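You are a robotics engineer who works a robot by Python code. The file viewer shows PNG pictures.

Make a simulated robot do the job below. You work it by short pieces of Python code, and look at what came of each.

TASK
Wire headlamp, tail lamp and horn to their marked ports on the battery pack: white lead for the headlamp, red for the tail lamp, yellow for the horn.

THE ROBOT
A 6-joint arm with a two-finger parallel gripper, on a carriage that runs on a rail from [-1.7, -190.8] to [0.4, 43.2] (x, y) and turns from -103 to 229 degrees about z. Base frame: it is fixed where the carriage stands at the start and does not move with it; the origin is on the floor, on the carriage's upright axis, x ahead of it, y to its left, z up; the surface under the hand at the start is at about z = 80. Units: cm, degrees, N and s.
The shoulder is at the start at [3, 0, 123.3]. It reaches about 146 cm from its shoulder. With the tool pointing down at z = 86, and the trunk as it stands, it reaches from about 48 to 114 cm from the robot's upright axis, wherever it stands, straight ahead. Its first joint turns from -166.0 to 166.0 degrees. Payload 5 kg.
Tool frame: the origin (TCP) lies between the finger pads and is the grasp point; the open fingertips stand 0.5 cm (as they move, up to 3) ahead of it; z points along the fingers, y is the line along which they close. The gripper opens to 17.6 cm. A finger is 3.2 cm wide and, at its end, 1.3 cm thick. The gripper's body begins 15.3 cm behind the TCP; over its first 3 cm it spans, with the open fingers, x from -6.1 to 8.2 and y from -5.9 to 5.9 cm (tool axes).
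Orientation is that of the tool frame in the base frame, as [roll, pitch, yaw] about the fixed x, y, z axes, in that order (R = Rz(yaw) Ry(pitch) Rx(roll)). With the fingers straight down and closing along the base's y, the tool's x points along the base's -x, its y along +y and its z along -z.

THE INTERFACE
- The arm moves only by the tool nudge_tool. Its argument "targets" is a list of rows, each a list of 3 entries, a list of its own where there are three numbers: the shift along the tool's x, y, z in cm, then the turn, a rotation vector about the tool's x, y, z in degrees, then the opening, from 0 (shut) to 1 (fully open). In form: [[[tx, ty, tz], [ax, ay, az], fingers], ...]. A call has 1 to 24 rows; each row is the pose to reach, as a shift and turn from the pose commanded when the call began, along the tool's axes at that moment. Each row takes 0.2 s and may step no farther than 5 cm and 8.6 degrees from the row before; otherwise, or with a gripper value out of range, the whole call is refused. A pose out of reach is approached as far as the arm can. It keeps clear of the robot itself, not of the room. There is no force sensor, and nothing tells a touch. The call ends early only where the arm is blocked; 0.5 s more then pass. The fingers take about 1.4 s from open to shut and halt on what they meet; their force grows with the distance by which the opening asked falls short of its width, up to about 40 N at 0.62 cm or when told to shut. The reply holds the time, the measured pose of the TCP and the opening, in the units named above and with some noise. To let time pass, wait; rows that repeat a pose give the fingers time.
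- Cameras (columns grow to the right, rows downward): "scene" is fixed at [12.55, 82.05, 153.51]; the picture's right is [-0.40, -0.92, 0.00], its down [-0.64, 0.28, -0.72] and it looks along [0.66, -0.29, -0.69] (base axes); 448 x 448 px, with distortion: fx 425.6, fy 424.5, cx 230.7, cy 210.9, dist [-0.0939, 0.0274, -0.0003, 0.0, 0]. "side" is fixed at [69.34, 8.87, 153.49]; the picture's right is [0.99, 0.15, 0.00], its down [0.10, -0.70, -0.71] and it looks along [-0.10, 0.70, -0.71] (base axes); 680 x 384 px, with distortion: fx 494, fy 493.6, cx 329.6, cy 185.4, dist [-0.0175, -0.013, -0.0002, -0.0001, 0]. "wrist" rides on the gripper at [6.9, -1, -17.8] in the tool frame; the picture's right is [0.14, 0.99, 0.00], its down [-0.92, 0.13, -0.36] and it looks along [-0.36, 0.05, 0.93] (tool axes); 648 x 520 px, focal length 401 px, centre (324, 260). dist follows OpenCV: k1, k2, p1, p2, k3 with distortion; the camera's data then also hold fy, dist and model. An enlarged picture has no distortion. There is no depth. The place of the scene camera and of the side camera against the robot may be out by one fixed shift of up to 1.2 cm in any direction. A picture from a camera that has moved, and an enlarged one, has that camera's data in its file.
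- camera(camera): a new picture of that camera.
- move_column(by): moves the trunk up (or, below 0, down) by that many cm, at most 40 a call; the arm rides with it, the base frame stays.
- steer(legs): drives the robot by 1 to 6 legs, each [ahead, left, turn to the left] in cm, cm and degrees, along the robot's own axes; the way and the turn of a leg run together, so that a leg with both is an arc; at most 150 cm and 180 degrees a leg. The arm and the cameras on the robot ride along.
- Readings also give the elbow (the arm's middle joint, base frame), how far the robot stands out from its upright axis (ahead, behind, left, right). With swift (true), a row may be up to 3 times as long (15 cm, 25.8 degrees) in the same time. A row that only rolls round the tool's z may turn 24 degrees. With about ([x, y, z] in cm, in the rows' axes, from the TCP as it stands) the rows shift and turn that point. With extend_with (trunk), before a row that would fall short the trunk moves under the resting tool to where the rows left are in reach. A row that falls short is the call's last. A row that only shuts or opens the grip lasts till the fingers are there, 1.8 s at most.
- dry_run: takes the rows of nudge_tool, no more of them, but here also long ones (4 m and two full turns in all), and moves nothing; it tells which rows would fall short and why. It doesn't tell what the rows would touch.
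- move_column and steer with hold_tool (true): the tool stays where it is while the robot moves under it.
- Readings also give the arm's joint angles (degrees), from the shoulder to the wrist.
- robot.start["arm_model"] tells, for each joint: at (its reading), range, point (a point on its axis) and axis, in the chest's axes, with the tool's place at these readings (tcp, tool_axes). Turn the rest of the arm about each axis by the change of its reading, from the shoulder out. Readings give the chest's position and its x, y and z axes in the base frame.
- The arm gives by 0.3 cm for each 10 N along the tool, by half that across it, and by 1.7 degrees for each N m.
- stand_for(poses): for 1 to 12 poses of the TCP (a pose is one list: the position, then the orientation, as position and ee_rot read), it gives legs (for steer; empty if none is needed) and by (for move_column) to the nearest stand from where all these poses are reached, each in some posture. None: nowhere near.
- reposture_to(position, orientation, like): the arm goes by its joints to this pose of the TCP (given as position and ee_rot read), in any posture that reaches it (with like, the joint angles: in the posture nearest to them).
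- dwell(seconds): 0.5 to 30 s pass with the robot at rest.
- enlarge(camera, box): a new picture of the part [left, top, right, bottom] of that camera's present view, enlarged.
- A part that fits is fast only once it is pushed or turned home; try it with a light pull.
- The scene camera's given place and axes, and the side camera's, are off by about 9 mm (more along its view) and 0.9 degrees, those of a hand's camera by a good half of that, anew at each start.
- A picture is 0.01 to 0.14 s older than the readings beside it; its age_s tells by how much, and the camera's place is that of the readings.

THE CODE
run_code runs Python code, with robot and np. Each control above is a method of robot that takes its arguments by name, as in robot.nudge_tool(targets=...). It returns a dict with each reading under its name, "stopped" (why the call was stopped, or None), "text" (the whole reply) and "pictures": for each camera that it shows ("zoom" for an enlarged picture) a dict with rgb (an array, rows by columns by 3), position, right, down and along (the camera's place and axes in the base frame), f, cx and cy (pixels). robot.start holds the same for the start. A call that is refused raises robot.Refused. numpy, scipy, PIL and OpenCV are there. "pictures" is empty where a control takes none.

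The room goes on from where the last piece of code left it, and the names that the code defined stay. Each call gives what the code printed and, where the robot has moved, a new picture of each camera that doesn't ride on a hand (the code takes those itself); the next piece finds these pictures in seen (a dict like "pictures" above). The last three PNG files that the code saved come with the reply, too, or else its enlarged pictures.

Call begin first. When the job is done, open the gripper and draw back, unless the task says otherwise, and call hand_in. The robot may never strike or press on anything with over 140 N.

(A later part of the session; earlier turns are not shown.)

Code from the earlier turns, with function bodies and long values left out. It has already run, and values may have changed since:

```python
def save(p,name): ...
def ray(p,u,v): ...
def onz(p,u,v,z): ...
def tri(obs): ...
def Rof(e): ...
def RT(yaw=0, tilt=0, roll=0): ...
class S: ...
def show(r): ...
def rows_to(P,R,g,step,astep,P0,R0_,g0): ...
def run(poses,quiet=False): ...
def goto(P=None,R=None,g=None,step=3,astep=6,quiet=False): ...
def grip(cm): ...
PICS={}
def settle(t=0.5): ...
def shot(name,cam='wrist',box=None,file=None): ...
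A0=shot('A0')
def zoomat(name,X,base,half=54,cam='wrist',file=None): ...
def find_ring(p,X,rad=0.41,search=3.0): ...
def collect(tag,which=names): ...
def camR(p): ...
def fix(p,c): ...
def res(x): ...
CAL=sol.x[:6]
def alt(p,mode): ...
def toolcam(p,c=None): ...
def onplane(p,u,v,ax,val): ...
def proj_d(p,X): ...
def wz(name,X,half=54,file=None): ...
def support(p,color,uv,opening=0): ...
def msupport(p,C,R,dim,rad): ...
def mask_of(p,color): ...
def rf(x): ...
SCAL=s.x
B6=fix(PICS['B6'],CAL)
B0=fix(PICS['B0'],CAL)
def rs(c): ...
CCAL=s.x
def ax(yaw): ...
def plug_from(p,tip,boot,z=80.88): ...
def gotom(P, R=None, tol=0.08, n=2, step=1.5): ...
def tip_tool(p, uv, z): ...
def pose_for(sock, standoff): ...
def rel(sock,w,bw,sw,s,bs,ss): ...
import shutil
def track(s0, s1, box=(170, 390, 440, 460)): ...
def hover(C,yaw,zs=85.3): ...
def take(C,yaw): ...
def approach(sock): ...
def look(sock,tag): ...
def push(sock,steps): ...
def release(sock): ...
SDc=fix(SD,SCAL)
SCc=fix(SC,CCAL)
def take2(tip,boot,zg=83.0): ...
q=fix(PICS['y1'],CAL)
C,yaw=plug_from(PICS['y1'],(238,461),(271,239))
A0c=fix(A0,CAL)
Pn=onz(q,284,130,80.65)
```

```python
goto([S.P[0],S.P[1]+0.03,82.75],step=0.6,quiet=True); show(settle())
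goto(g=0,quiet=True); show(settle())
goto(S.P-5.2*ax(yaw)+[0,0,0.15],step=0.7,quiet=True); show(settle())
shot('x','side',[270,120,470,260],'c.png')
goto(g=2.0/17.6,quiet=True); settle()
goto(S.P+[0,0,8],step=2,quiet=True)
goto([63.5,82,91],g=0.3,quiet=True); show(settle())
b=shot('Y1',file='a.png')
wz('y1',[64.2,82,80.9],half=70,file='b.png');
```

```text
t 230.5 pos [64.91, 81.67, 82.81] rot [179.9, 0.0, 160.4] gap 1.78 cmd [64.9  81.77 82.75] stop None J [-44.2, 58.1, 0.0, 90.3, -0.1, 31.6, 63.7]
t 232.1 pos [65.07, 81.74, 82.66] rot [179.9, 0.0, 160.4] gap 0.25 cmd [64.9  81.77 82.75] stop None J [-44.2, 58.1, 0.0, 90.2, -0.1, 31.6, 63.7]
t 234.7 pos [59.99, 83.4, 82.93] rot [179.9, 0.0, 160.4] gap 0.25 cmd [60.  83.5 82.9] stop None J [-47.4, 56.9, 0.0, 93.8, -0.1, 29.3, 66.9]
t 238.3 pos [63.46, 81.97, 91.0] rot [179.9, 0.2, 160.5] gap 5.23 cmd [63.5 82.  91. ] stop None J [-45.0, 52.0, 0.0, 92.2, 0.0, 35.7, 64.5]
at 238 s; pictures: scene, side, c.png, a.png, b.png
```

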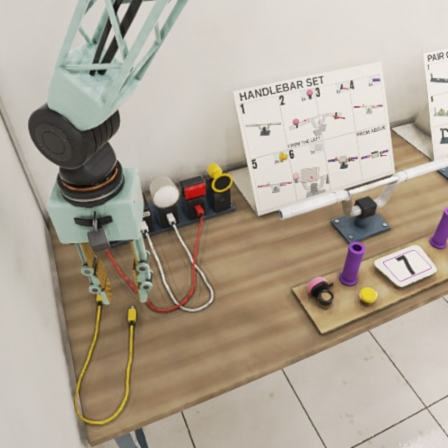

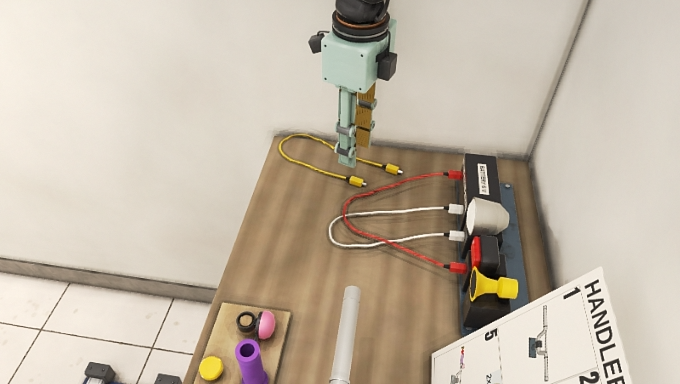

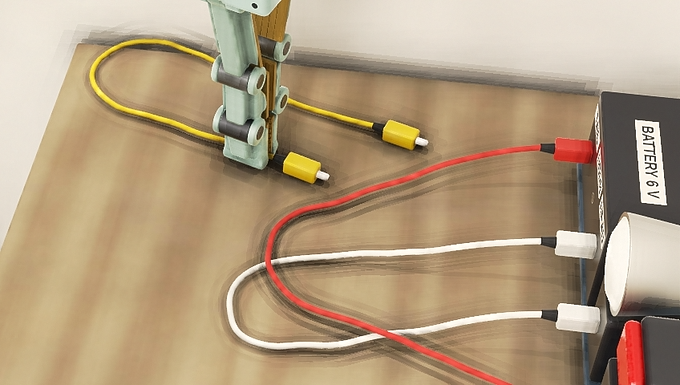

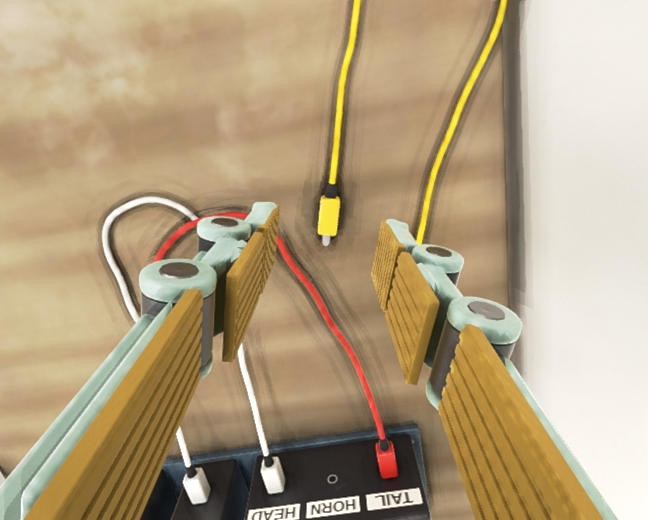

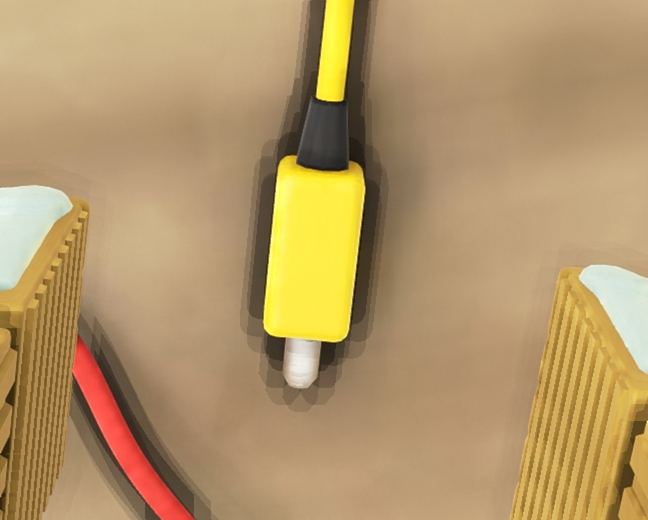

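```python
C,yaw=plug_from(PICS['y1'],(299,388),(330,99))
G=C-1.1*ax(yaw)
goto([G[0],G[1],89],RT(yaw),g=2.8/17.6,quiet=True)
goto([G[0]-0.05,G[1],85.3],step=1.2,quiet=True); show(settle())
shot('g0','wrist',[260,190,410,310],'a.png');
```

```text
tip [66.17 81.19 80.88] len 4.55 yaw -16.9 centre [64.02 81.84 80.88]  rel tool [-0.53  0.05 10.12]
t 240.8 pos [62.96, 82.16, 85.31] rot [179.9, 0.1, 163.0] gap 2.83 cmd [62.91 82.16 85.3 ] stop None J [-45.3, 55.7, 0.0, 92.4, -0.1, 31.8, 62.3]
at 241 s; pictures: scene, side, a.png
```

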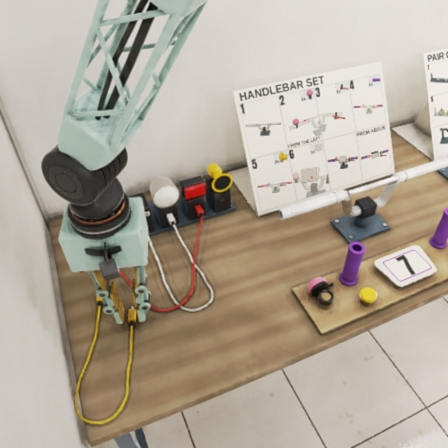

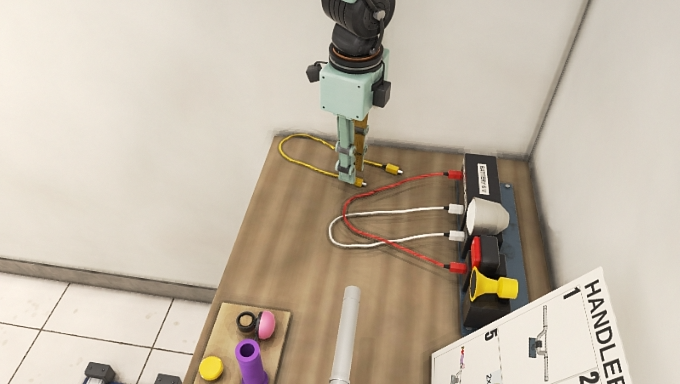

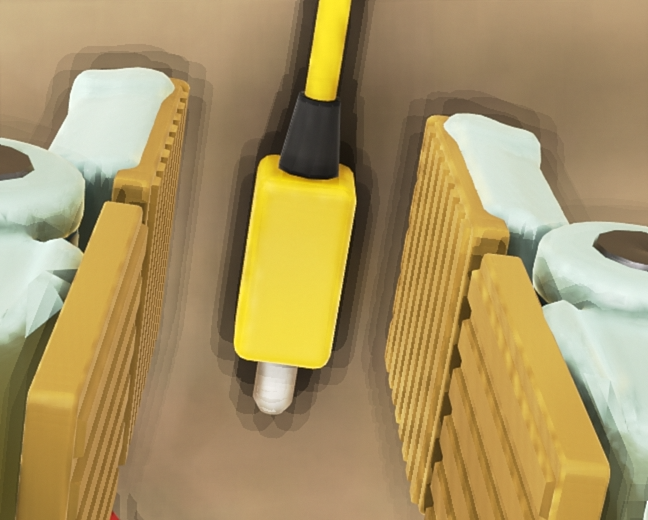

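```python
take2((271,414),(321,97),zg=83.08)
```

```text
len 4.56 centre in tool [-1.2   0.2   4.43] yaw -17.0 shift [0.17 0.17 0.  ]
t 242.3 pos [63.1, 82.26, 82.99] rot [179.9, 0.1, 163.0] gap 2.83 cmd [63.08 82.33 83.03] stop None J [-45.3, 57.4, 0.0, 91.8, -0.1, 30.6, 62.3]
t 245.4 pos [63.22, 82.4, 86.86] rot [179.9, 0.1, 163.0] gap 1.31 cmd [63.08 82.33 86.93] stop None J [-45.4, 54.8, 0.0, 92.1, -0.1, 33.0, 62.4]
at 245 s; pictures: scene, side, a.png, b.png, c.png
```

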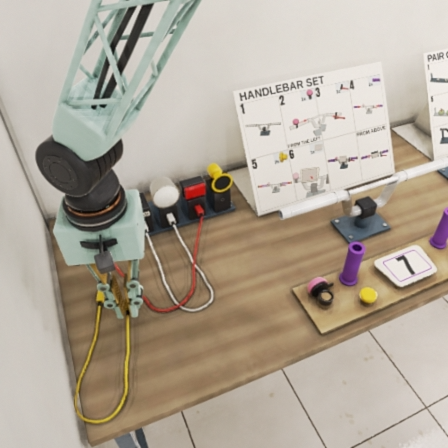

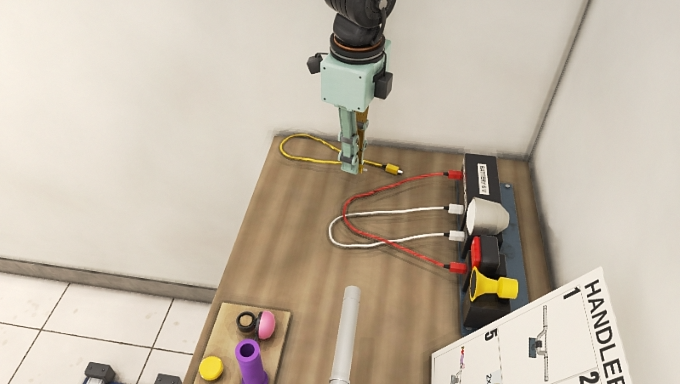

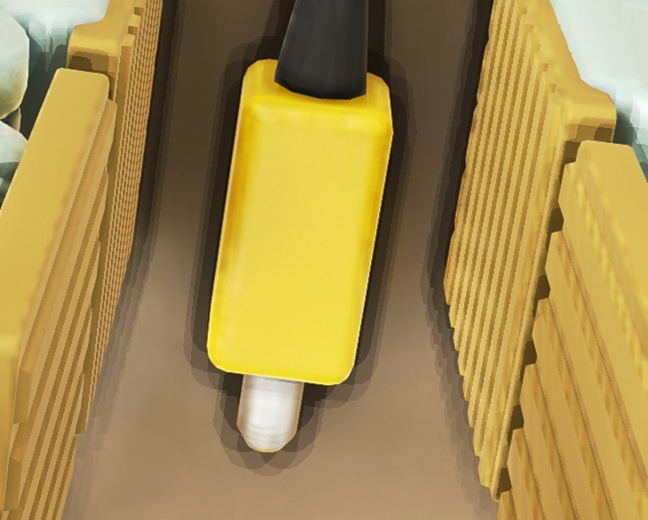

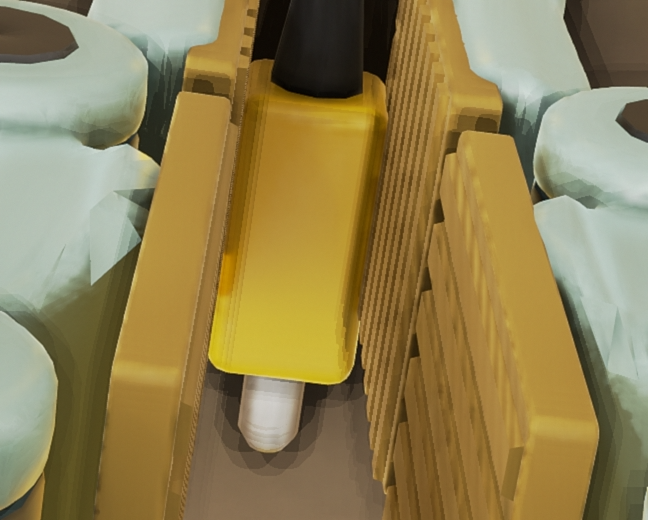

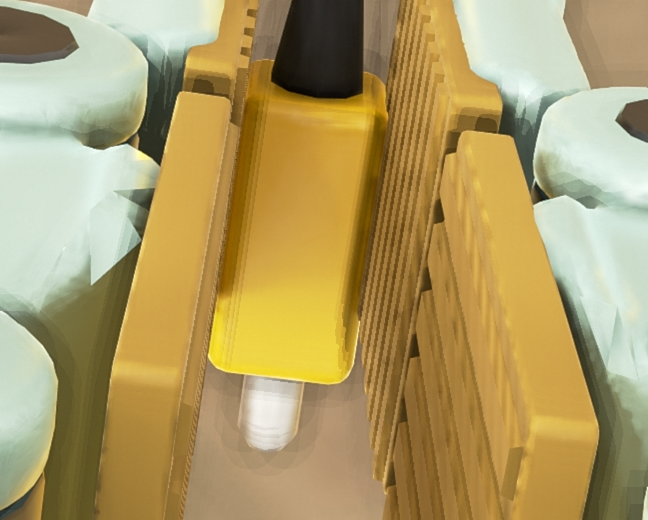

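```python
BALL=np.array([268,420]); TB=tip_tool(PICS['g4'],BALL,2.15); print(TB); BW=BALL+[54,-222]
goto([64,80,98],RT(-20),step=2,quiet=True)
goto([70,68,100],RT(-25),step=2,quiet=True); settle()
shot('m1','side',[260,120,500,320],'a.png')
goto([79,56,98],RT(-15),step=2,quiet=True); show(settle())
shot('m2','scene',[60,200,280,420],'b.png');
```

```text
[-2.99 -0.02  2.15]
t 252.3 pos [78.93, 56.06, 98.02] rot [179.9, 0.0, 164.8] gap 1.3 cmd [79. 56. 98.] stop None J [-24.4, 46.2, 0.0, 94.7, 0.1, 39.0, 39.3]
at 252 s; pictures: scene, side, a.png, b.png
```

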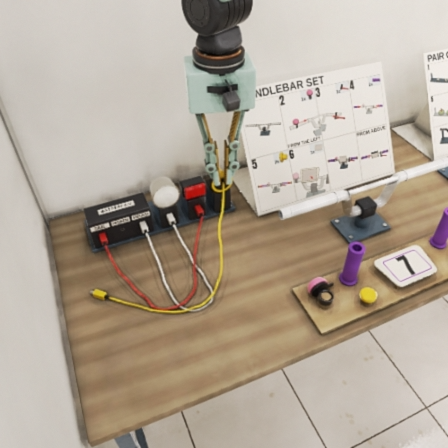

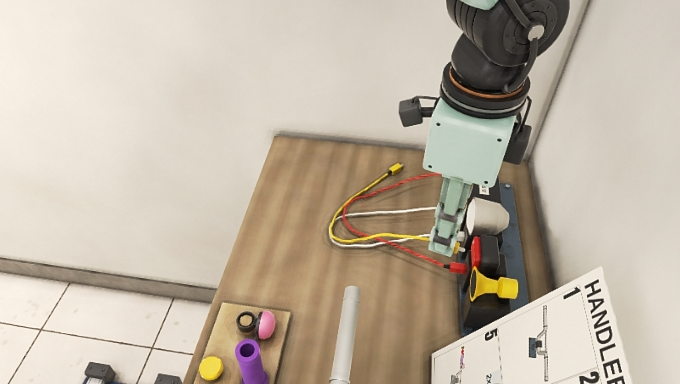

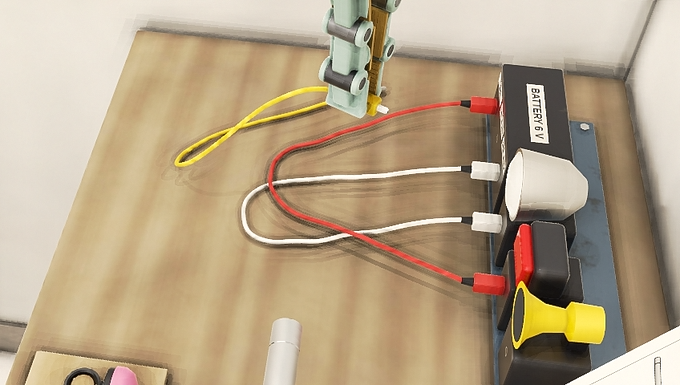

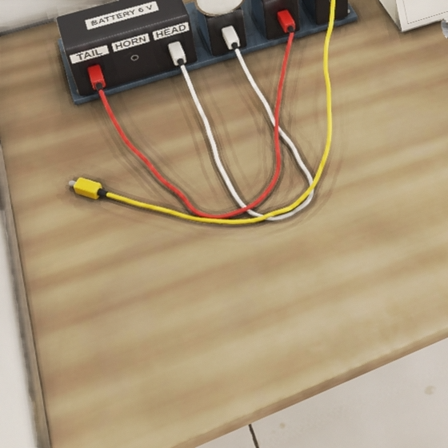

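```python
goto([78.5,54.2,92],RT(-3),step=1.5,quiet=True)
approach('horn')
w,s=look('horn','h1')
```

```text
t 256.7 pos [80.69, 53.82, 86.69] rot [-179.9, 0.2, 179.5] gap 1.3 cmd [80.73 53.88 86.76] stop None J [-22.6, 54.2, 0.0, 94.2, -0.2, 31.5, 23.2]
at 257 s; pictures: scene, side, a.png, b.png
```

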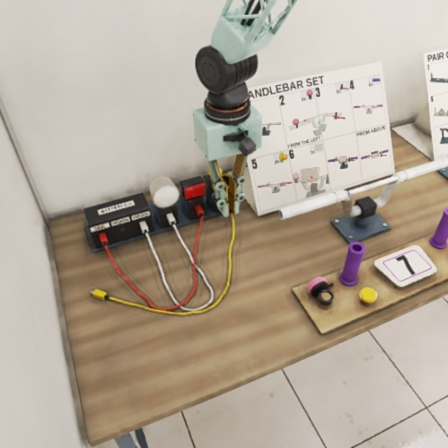

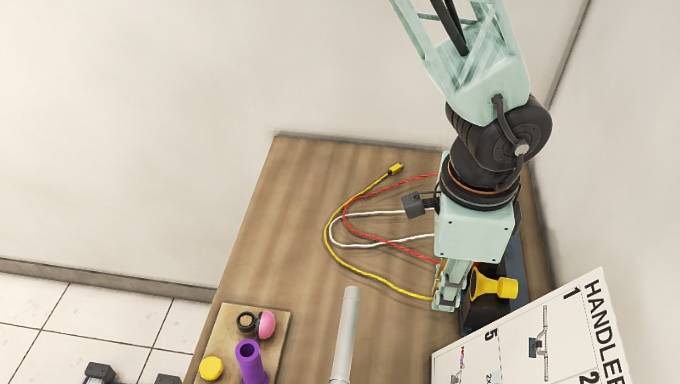

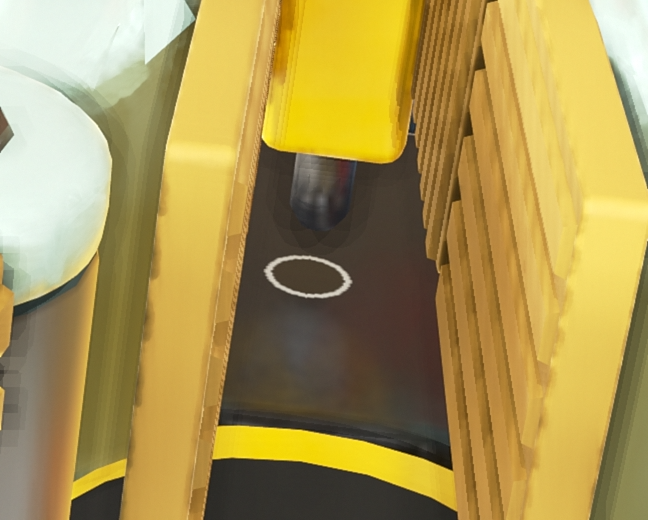

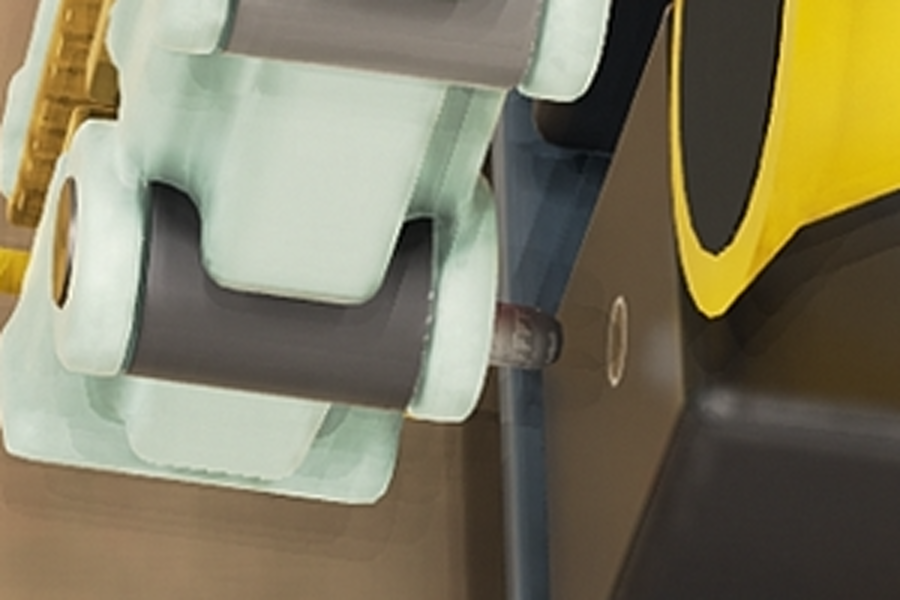

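```python
d=rel('horn',w,BW,(308,276.5),s,(532,338),(617,341))
goto(S.P+[-d[0]-0.35,-d[1],-d[2]*0.9],quiet=True); show(settle())
w,s=look('horn','h2')
```

```text
ball - socket [-0.71  0.04 -0.19] res [ 0.09  0.32 -0.28  0.15]
t 257.8 pos [81.12, 53.75, 86.86] rot [-179.9, 0.2, 179.5] gap 1.3 cmd [81.09 53.84 86.94] stop None J [-22.4, 54.2, 0.0, 93.6, -0.2, 31.9, 23.1]
at 258 s; pictures: scene, side, a.png, b.png
```

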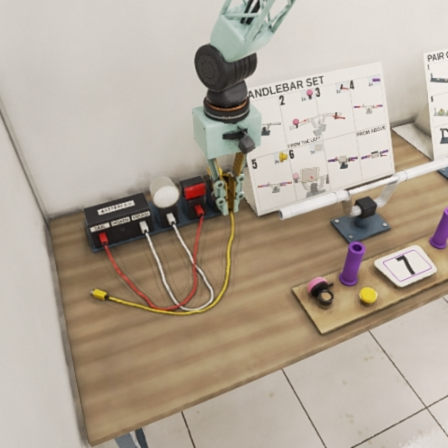

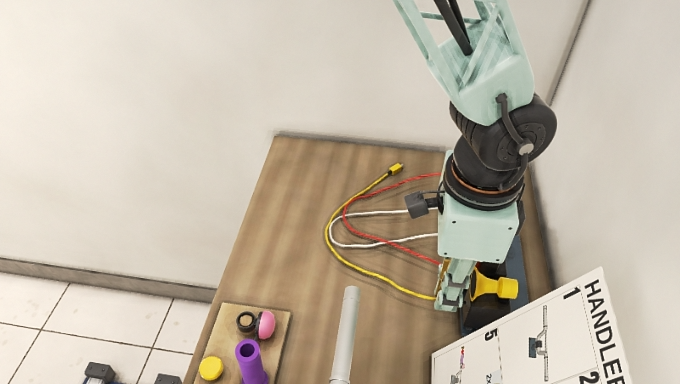

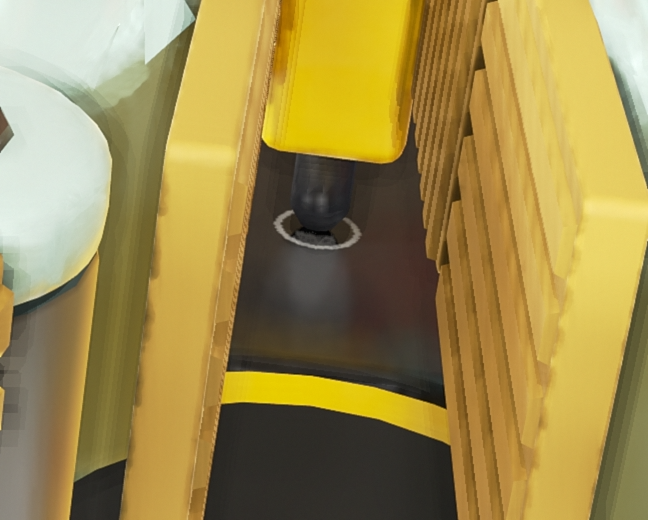

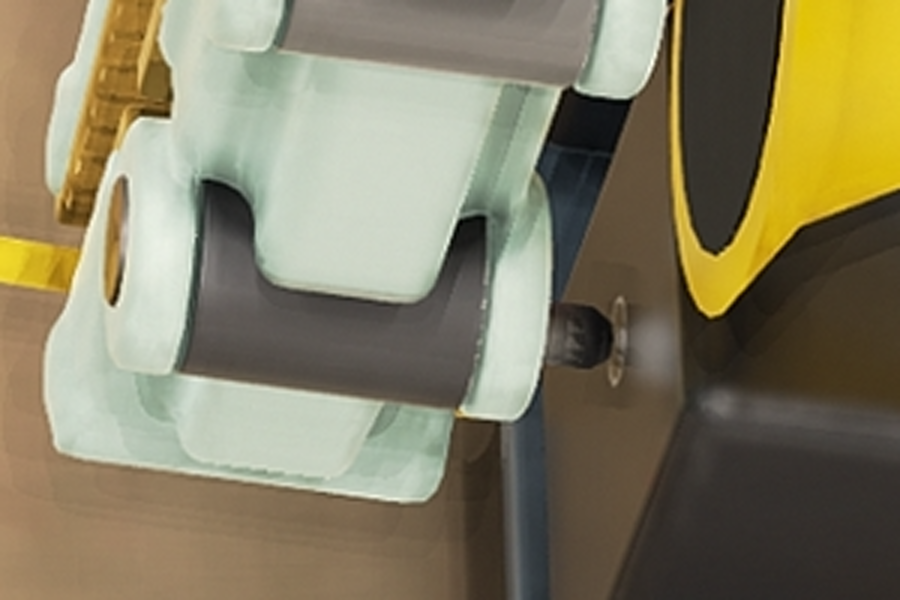

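```python
d=rel('horn',w,BW,(317.5,229),s,(583,337),(617,341))
d0=d.copy(); s0=s; bx=(55,385,210,480)
goto(S.P+[0,-d[1],-d[2]*0.8],quiet=True)
w,s=push('horn',[0.55]); shutil.copy('a.png','c.png')
w,s=push('horn',[0.3])
```

```text
ball - socket [-0.3   0.   -0.02] res [ 0.12  0.44 -0.39  0.21]
cmd depth 0.25 seen depth 0.07 (42, 3, 0.98) [81.51, 53.81, 86.94] [-179.9, -0.3, 179.5] 1.3
cmd depth 0.55 seen depth 0.27 (65, 5, 0.98) [81.76, 53.73, 86.87] [-179.9, -0.6, 179.4] 1.3
at 261 s; pictures: scene, side, c.png, a.png, b.png
```

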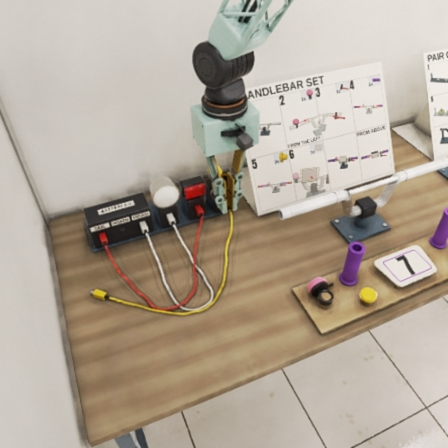

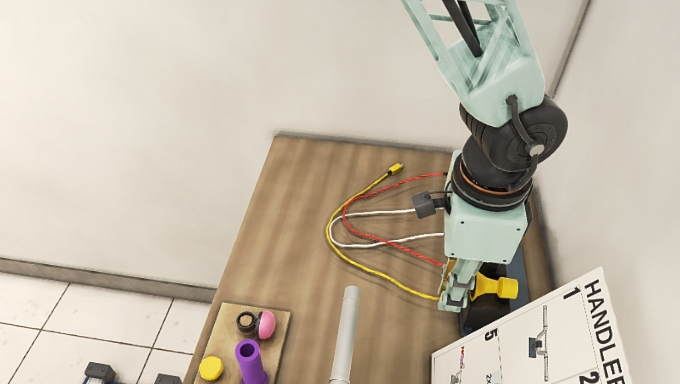

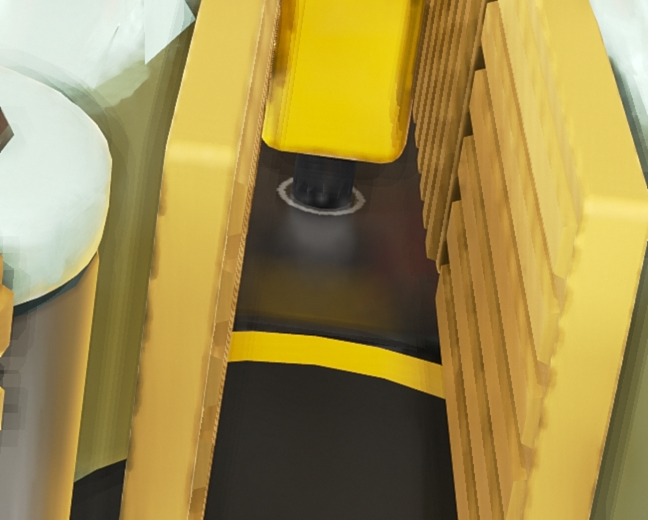

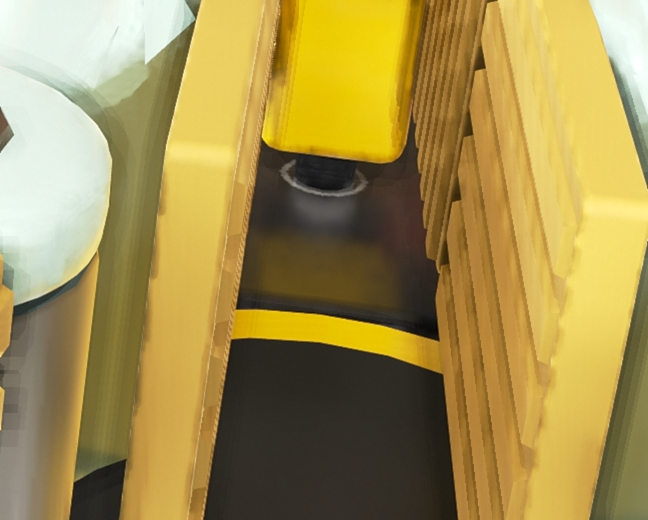

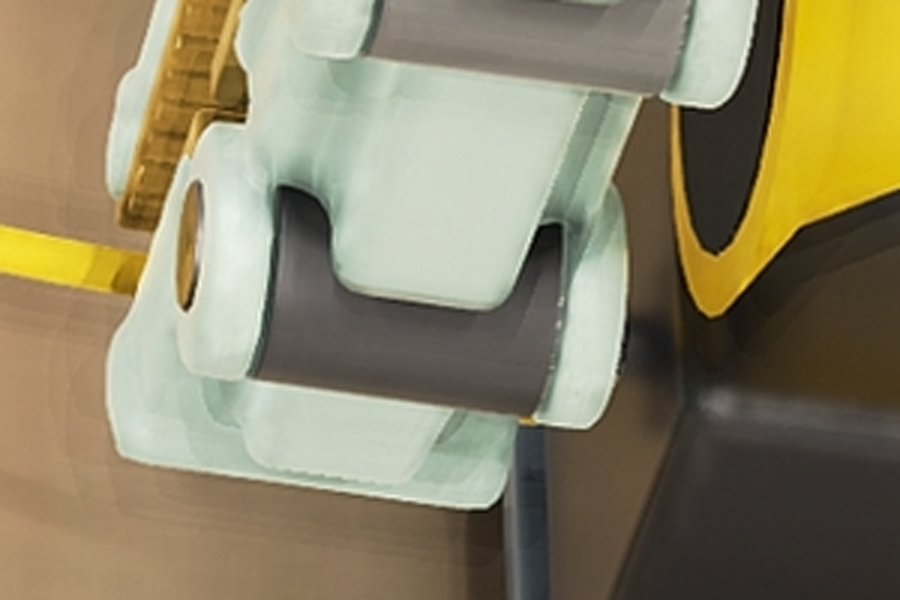

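```python
w,s=push('horn',[0.28,0.22,0.15,-0.45,-0.2])
```

```text
cmd depth 0.83 seen depth 0.54 (96, 9, 0.98) [81.95, 53.8, 86.97] [-179.9, -0.5, 179.4] 1.3
cmd depth 1.05 seen depth 0.7 (115, 12, 0.98) [82.11, 53.77, 86.96] [-179.9, -0.5, 179.4] 1.3
cmd depth 1.2 seen depth 0.76 (122, 13, 0.97) [82.2, 53.97, 86.89] [-179.9, -0.5, 179.4] 1.3
cmd depth 0.75 seen depth 0.74 (119, 14, 0.98) [82.18, 53.96, 86.86] [-179.9, -0.1, 179.5] 1.3
cmd depth 0.55 seen depth 0.73 (118, 15, 0.98) [82.17, 53.96, 86.85] [-179.9, 0.3, 179.6] 1.3
at 267 s; pictures: scene, side, a.png, b.png
```

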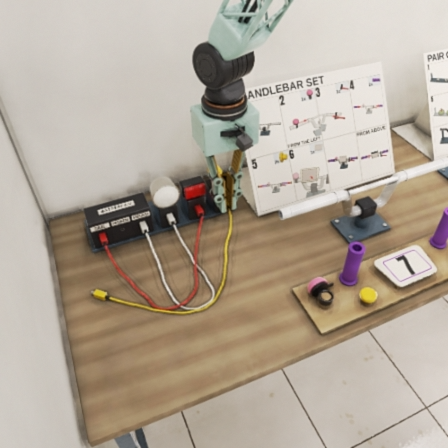

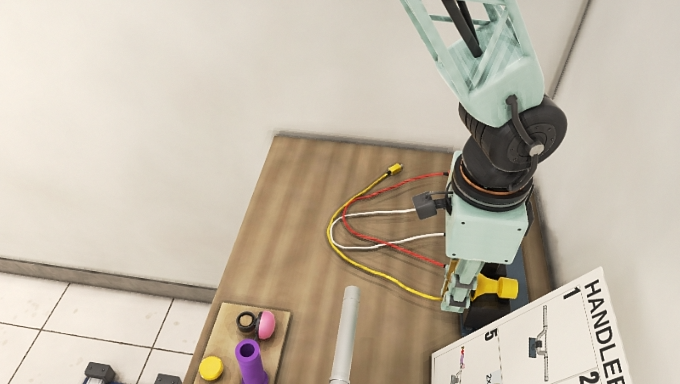

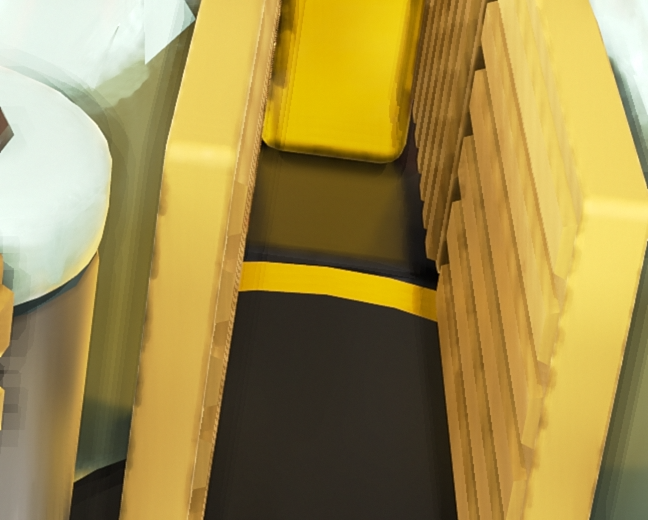

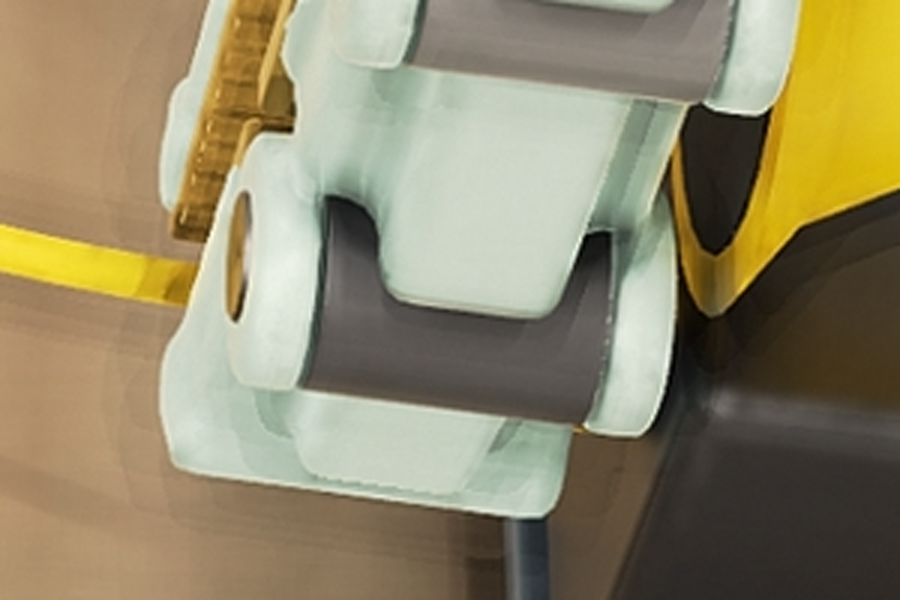

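```python
w,s=push('horn',[0.6,-0.3])
release('horn')
goto([76,60,100],quiet=True); goto([69,80,97],RT(15),g=0.5,quiet=True); show(settle())
b=shot('Y2',file='a.png')
wz('y2',[71,85.8,80.9],half=70,file='b.png');
shot('x','side',[300,0,500,200],'c.png');
```

```text
cmd depth 1.15 seen depth 0.75 (120, 12, 0.97) [82.2, 53.97, 86.88] [-179.8, -0.5, 179.6] 1.3
cmd depth 0.85 seen depth 0.75 (120, 13, 0.98) [82.19, 53.97, 86.87] [-179.9, -0.2, 179.4] 1.3
t 276.0 pos [69.23, 79.94, 96.93] rot [-179.8, 0.1, -165.3] gap 8.81 cmd [69. 80. 97.] stop None J [-41.5, 50.0, 0.0, 87.1, -0.3, 42.9, 26.9]
at 276 s; pictures: scene, side, a.png, b.png, c.png
```

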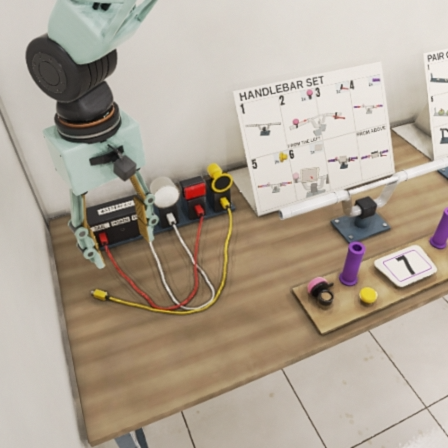

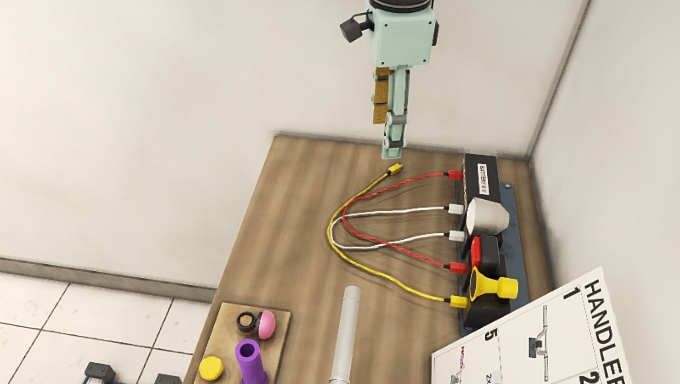

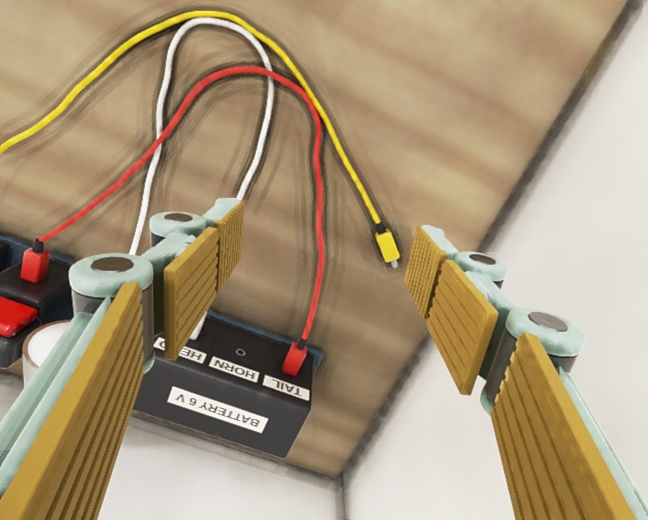

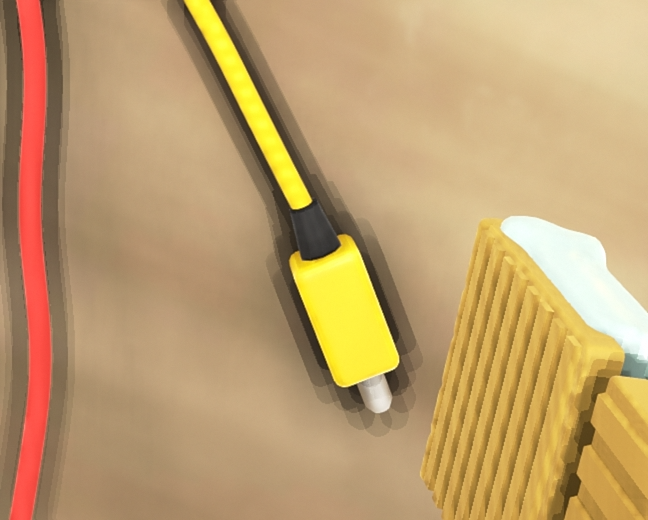

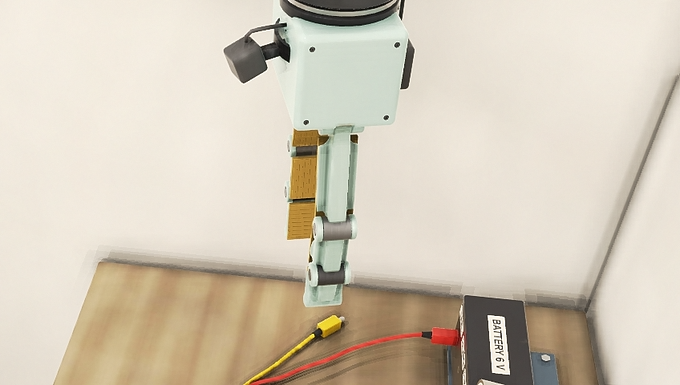

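```python
C,yaw=plug_from(PICS['y2'],(381,412),(301,205))
Y2=fix(PICS['Y2'],CAL); x=fix(PICS['x'],SCAL)
# wall corner line: intersect rays in the xy plane
def xyint(obs):
    A=np.zeros((2,2));b=np.zeros(2)
    for p,u,v in obs:
        o,d=ray(p,u,v); d=d[:2]/np.linalg.norm(d[:2]); M=np.eye(2)-np.outer(d,d); A+=M; b+=M@o[:2]
    return np.linalg.solve(A,b)
print('room corner',xyint([(Y2,344,510),(SDc,560,75),(SCc,20,150),(B6,160,470),(B0,530,440)]))
print('table side edge',[onz(Y2,*uv,80.25) for uv in [(627,5),(480,240),(400,375)]])
R=Rof(x['rot']); T=x['tcp']
def onT(p,u,v,axn,val):
    o,d=ray(p,u,v); o=R.T@(o-T); d=R.T@d; return o+d*(val-o[axn])/d[axn]
print('body corners',[onT(x,*uv,1,-5.9) for uv in [(297,129),(393,125),(303,40),(407,36)]])
print('box',[onT(x,*uv,1,-2) for uv in [(415,45),(409,88)]])
```

```text
tip [73.35 88.24 80.88] len 4.55 yaw 45.9 centre [71.79 86.62 80.88]  rel tool [-4.14  5.87 16.04]
room corner [99.77 94.59]
table side edge [array([48.47, 94.57, 80.25]), array([68.2 , 94.17, 80.25]), array([84.02, 94.26, 80.25])]
body corners [array([  4.1 ,  -5.9 , -16.36]), array([ -3.38,  -5.9 , -16.27]), array([  4.22,  -5.9 , -23.55]), array([ -3.32,  -5.9 , -23.5 ])]
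box [array([ -5.41,  -2.  , -20.75]), array([ -5.53,  -2.  , -17.12])]
at 276 s; pictures: none, as the robot has not moved
```

```python
p=fix(shot('x','scene',[0,0,180,180],'a.png'),CCAL)
sc=fix(seen['scene'],CCAL)
for uv in [(26,48),(28,62),(38,80),(55,120),(57,128),(42,138)]:
    o,d=ray(sc,*uv); print(uv,[ (o+d*(xx-o[0])/d[0]).round(1).tolist() for xx in (63,66,69,72)])
print(S.last['position'])
```

```text
(26, 48) [[63.0, 84.4, 135.5], [66.0, 84.6, 134.4], [69.0, 84.8, 133.3], [72.0, 84.9, 132.3]]
(28, 62) [[63.0, 84.7, 133.9], [66.0, 84.9, 132.8], [69.0, 85.1, 131.6], [72.0, 85.2, 130.5]]
(38, 80) [[63.0, 84.3, 131.7], [66.0, 84.4, 130.4], [69.0, 84.6, 129.1], [72.0, 84.7, 127.8]]
(55, 120) [[63.0, 83.8, 126.4], [66.0, 84.0, 124.7], [69.0, 84.1, 123.1], [72.0, 84.2, 121.5]]
(57, 128) [[63.0, 83.9, 125.2], [66.0, 84.0, 123.6], [69.0, 84.2, 121.9], [72.0, 84.3, 120.2]]
(42, 138) [[63.0, 86.0, 124.4], [66.0, 86.2, 122.6], [69.0, 86.5, 120.9], [72.0, 86.7, 119.2]]
[69.23, 79.94, 96.93]
at 276 s; pictures: a.png
```

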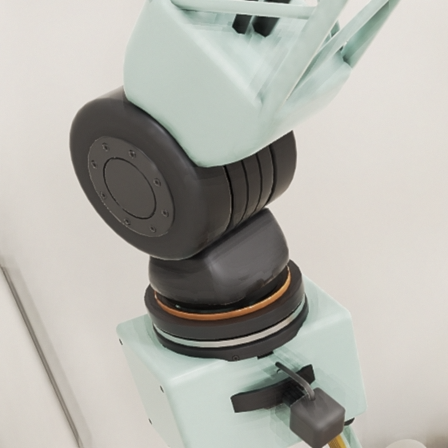

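```python
G=C-1.1*ax(yaw); print(G)
goto([70,83,94],RT(yaw),g=2.8/17.6,quiet=True)
goto([G[0]-0.05,G[1],89],step=1.2,quiet=True)
goto([G[0]-0.05,G[1],85.3],step=1.2,quiet=True); show(settle())
shot('g0','wrist',[260,190,410,310],'a.png');
```

```text
[71.02 85.83 80.88]
t 280.7 pos [70.97, 85.76, 85.23] rot [180.0, -0.2, -134.1] gap 2.85 cmd [70.97 85.83 85.3 ] stop None J [-43.4, 60.9, 0.0, 77.7, -0.1, 41.6, -2.5]
at 281 s; pictures: scene, side, a.png
```

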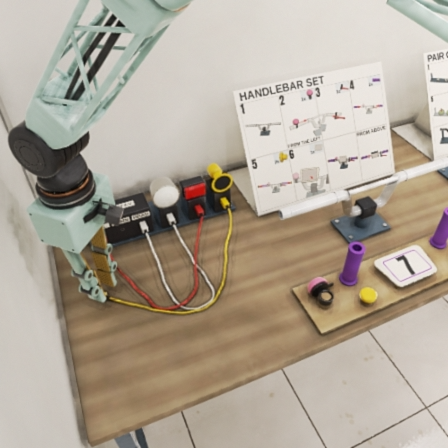

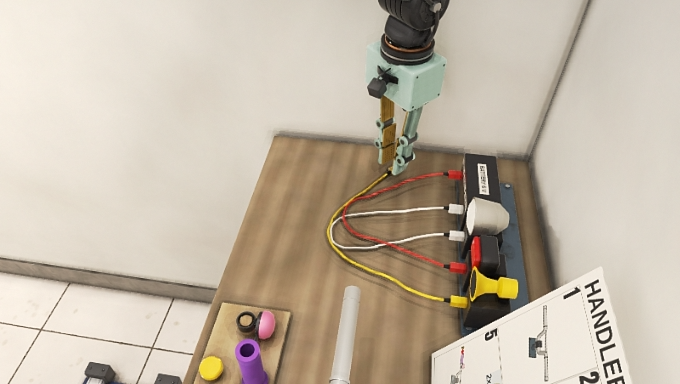

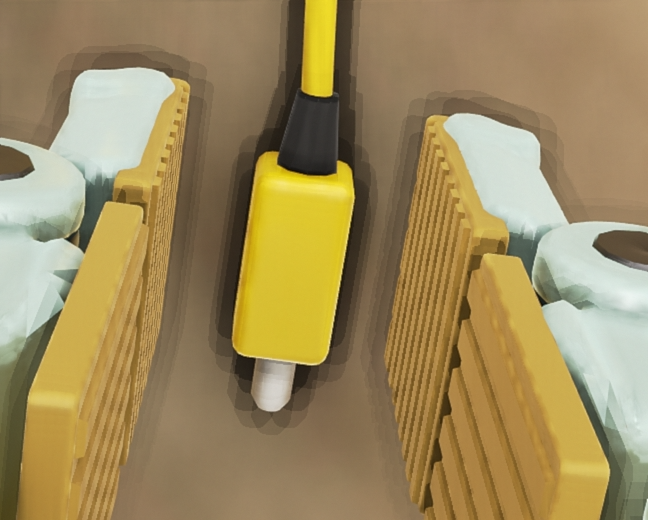

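```python
take2((270,411),(319,94),zg=83.08)
```

```text
len 4.54 centre in tool [-1.12  0.17  4.35] yaw 46.1 shift [-0.12  0.12  0.  ]
t 282.5 pos [70.96, 85.87, 83.17] rot [180.0, -0.2, -134.1] gap 2.85 cmd [70.86 85.95 83.03] stop None J [-43.5, 62.4, 0.0, 77.5, -0.1, 40.3, -2.4]
t 285.5 pos [70.85, 85.85, 86.93] rot [-179.9, -0.2, -134.1] gap 1.27 cmd [70.86 85.95 86.93] stop None J [-43.5, 59.8, 0.0, 78.1, -0.1, 42.3, -2.4]
at 285 s; pictures: scene, side, a.png, b.png, c.png
```

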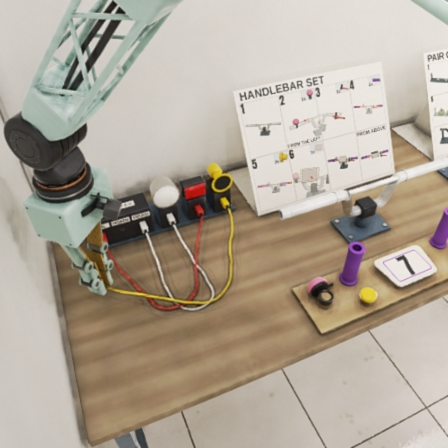

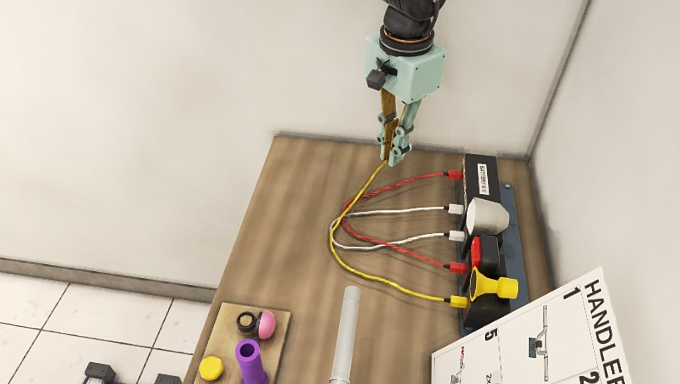

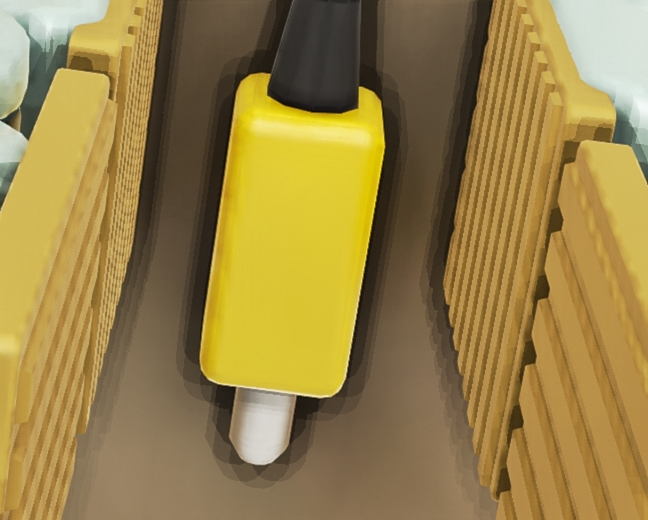

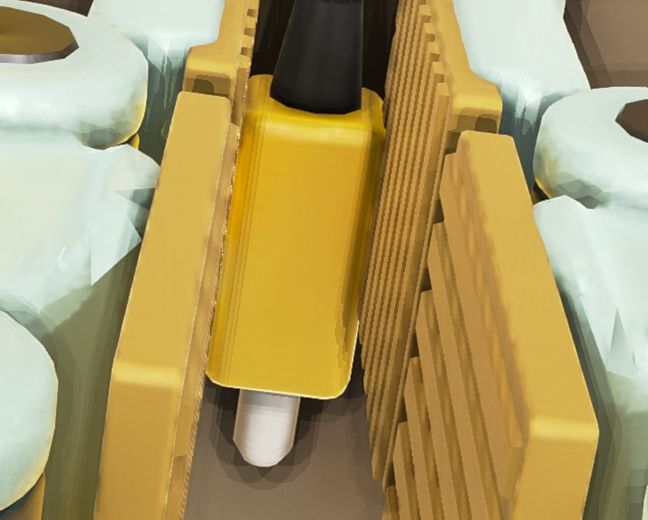

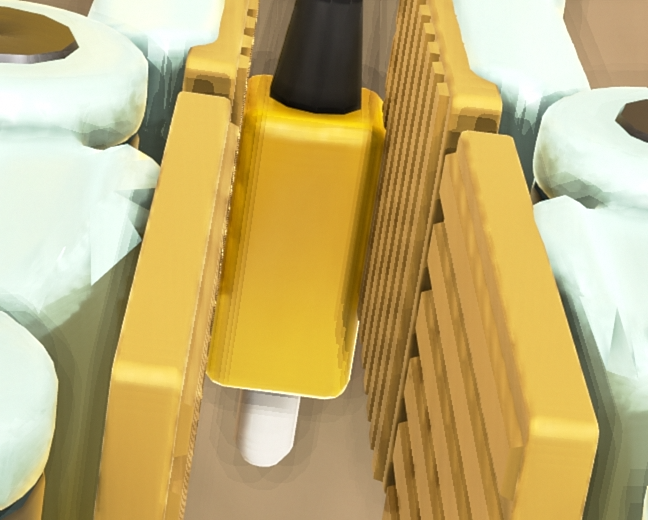

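```python
BALL=np.array([264,437]); TB=tip_tool(PICS['g4'],BALL,2.2); print(TB); BW=BALL+[54,-222]
goto([71.5,84,92],step=1.5,quiet=True)
goto([79,78.3,92],RT(0),step=1.5,astep=5,quiet=True)
approach('bHORN')
w,s=look('bHORN','h1')
```

```text
[-3.19 -0.03  2.2 ]
t 291.8 pos [80.75, 78.18, 86.9] rot [179.9, 0.1, 179.7] gap 1.27 cmd [80.66 78.24 86.85] stop None J [-36.1, 61.6, 0.0, 73.3, 0.0, 45.0, 36.3]
at 292 s; pictures: scene, side, a.png, b.png
```

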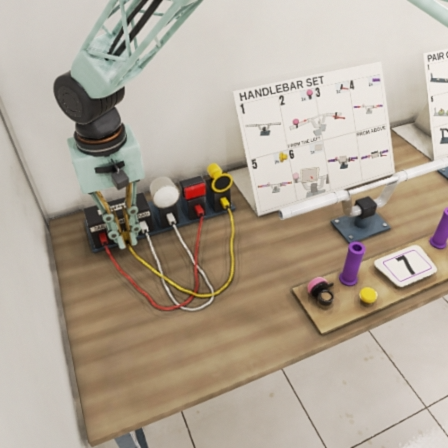

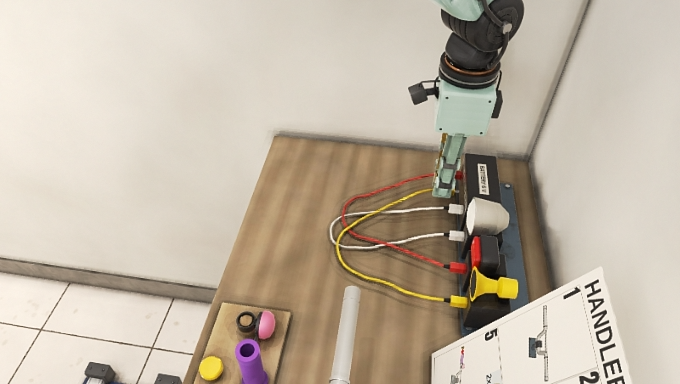

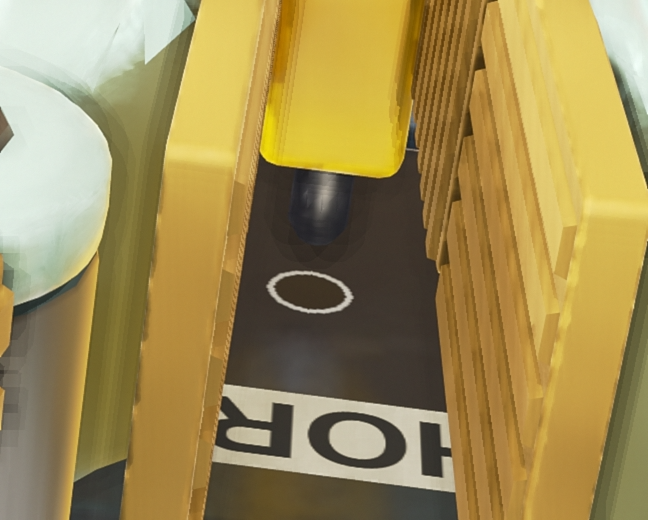

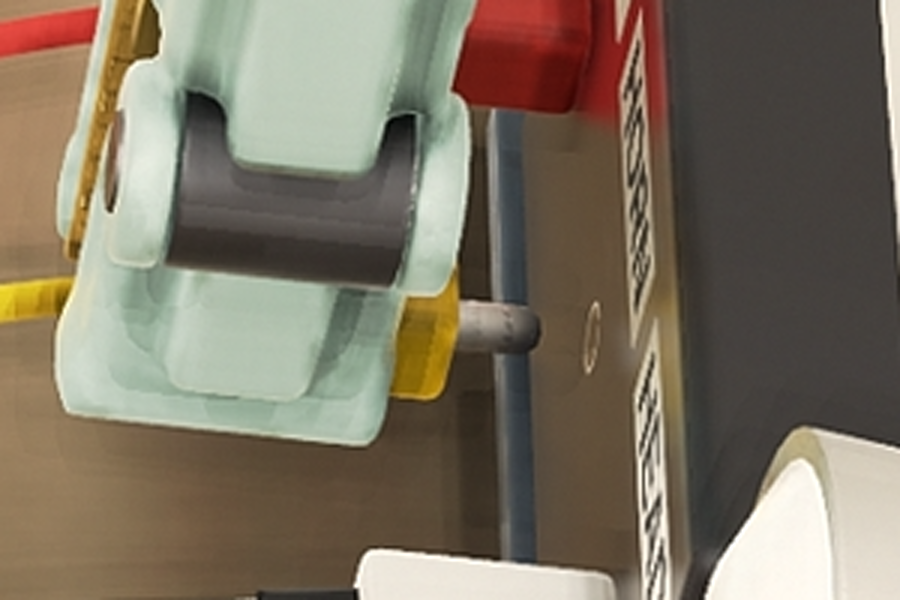

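```python
d=rel('bHORN',w,BW,(310,292),s,(517,329),(592,338))
goto(S.P+[-d[0]-0.38,-d[1],-d[2]*0.5+0.03],quiet=True); show(settle())
w,s=look('bHORN','h2')
```

```text
ball - socket [-0.81 -0.04  0.04] res [ 0.05  0.36 -0.38  0.17]
t 292.9 pos [81.15, 78.27, 86.78] rot [179.9, 0.1, 179.7] gap 1.27 cmd [81.09 78.28 86.87] stop None J [-36.0, 62.0, 0.0, 72.5, 0.0, 45.4, 36.2]
at 293 s; pictures: scene, side, a.png, b.png
```

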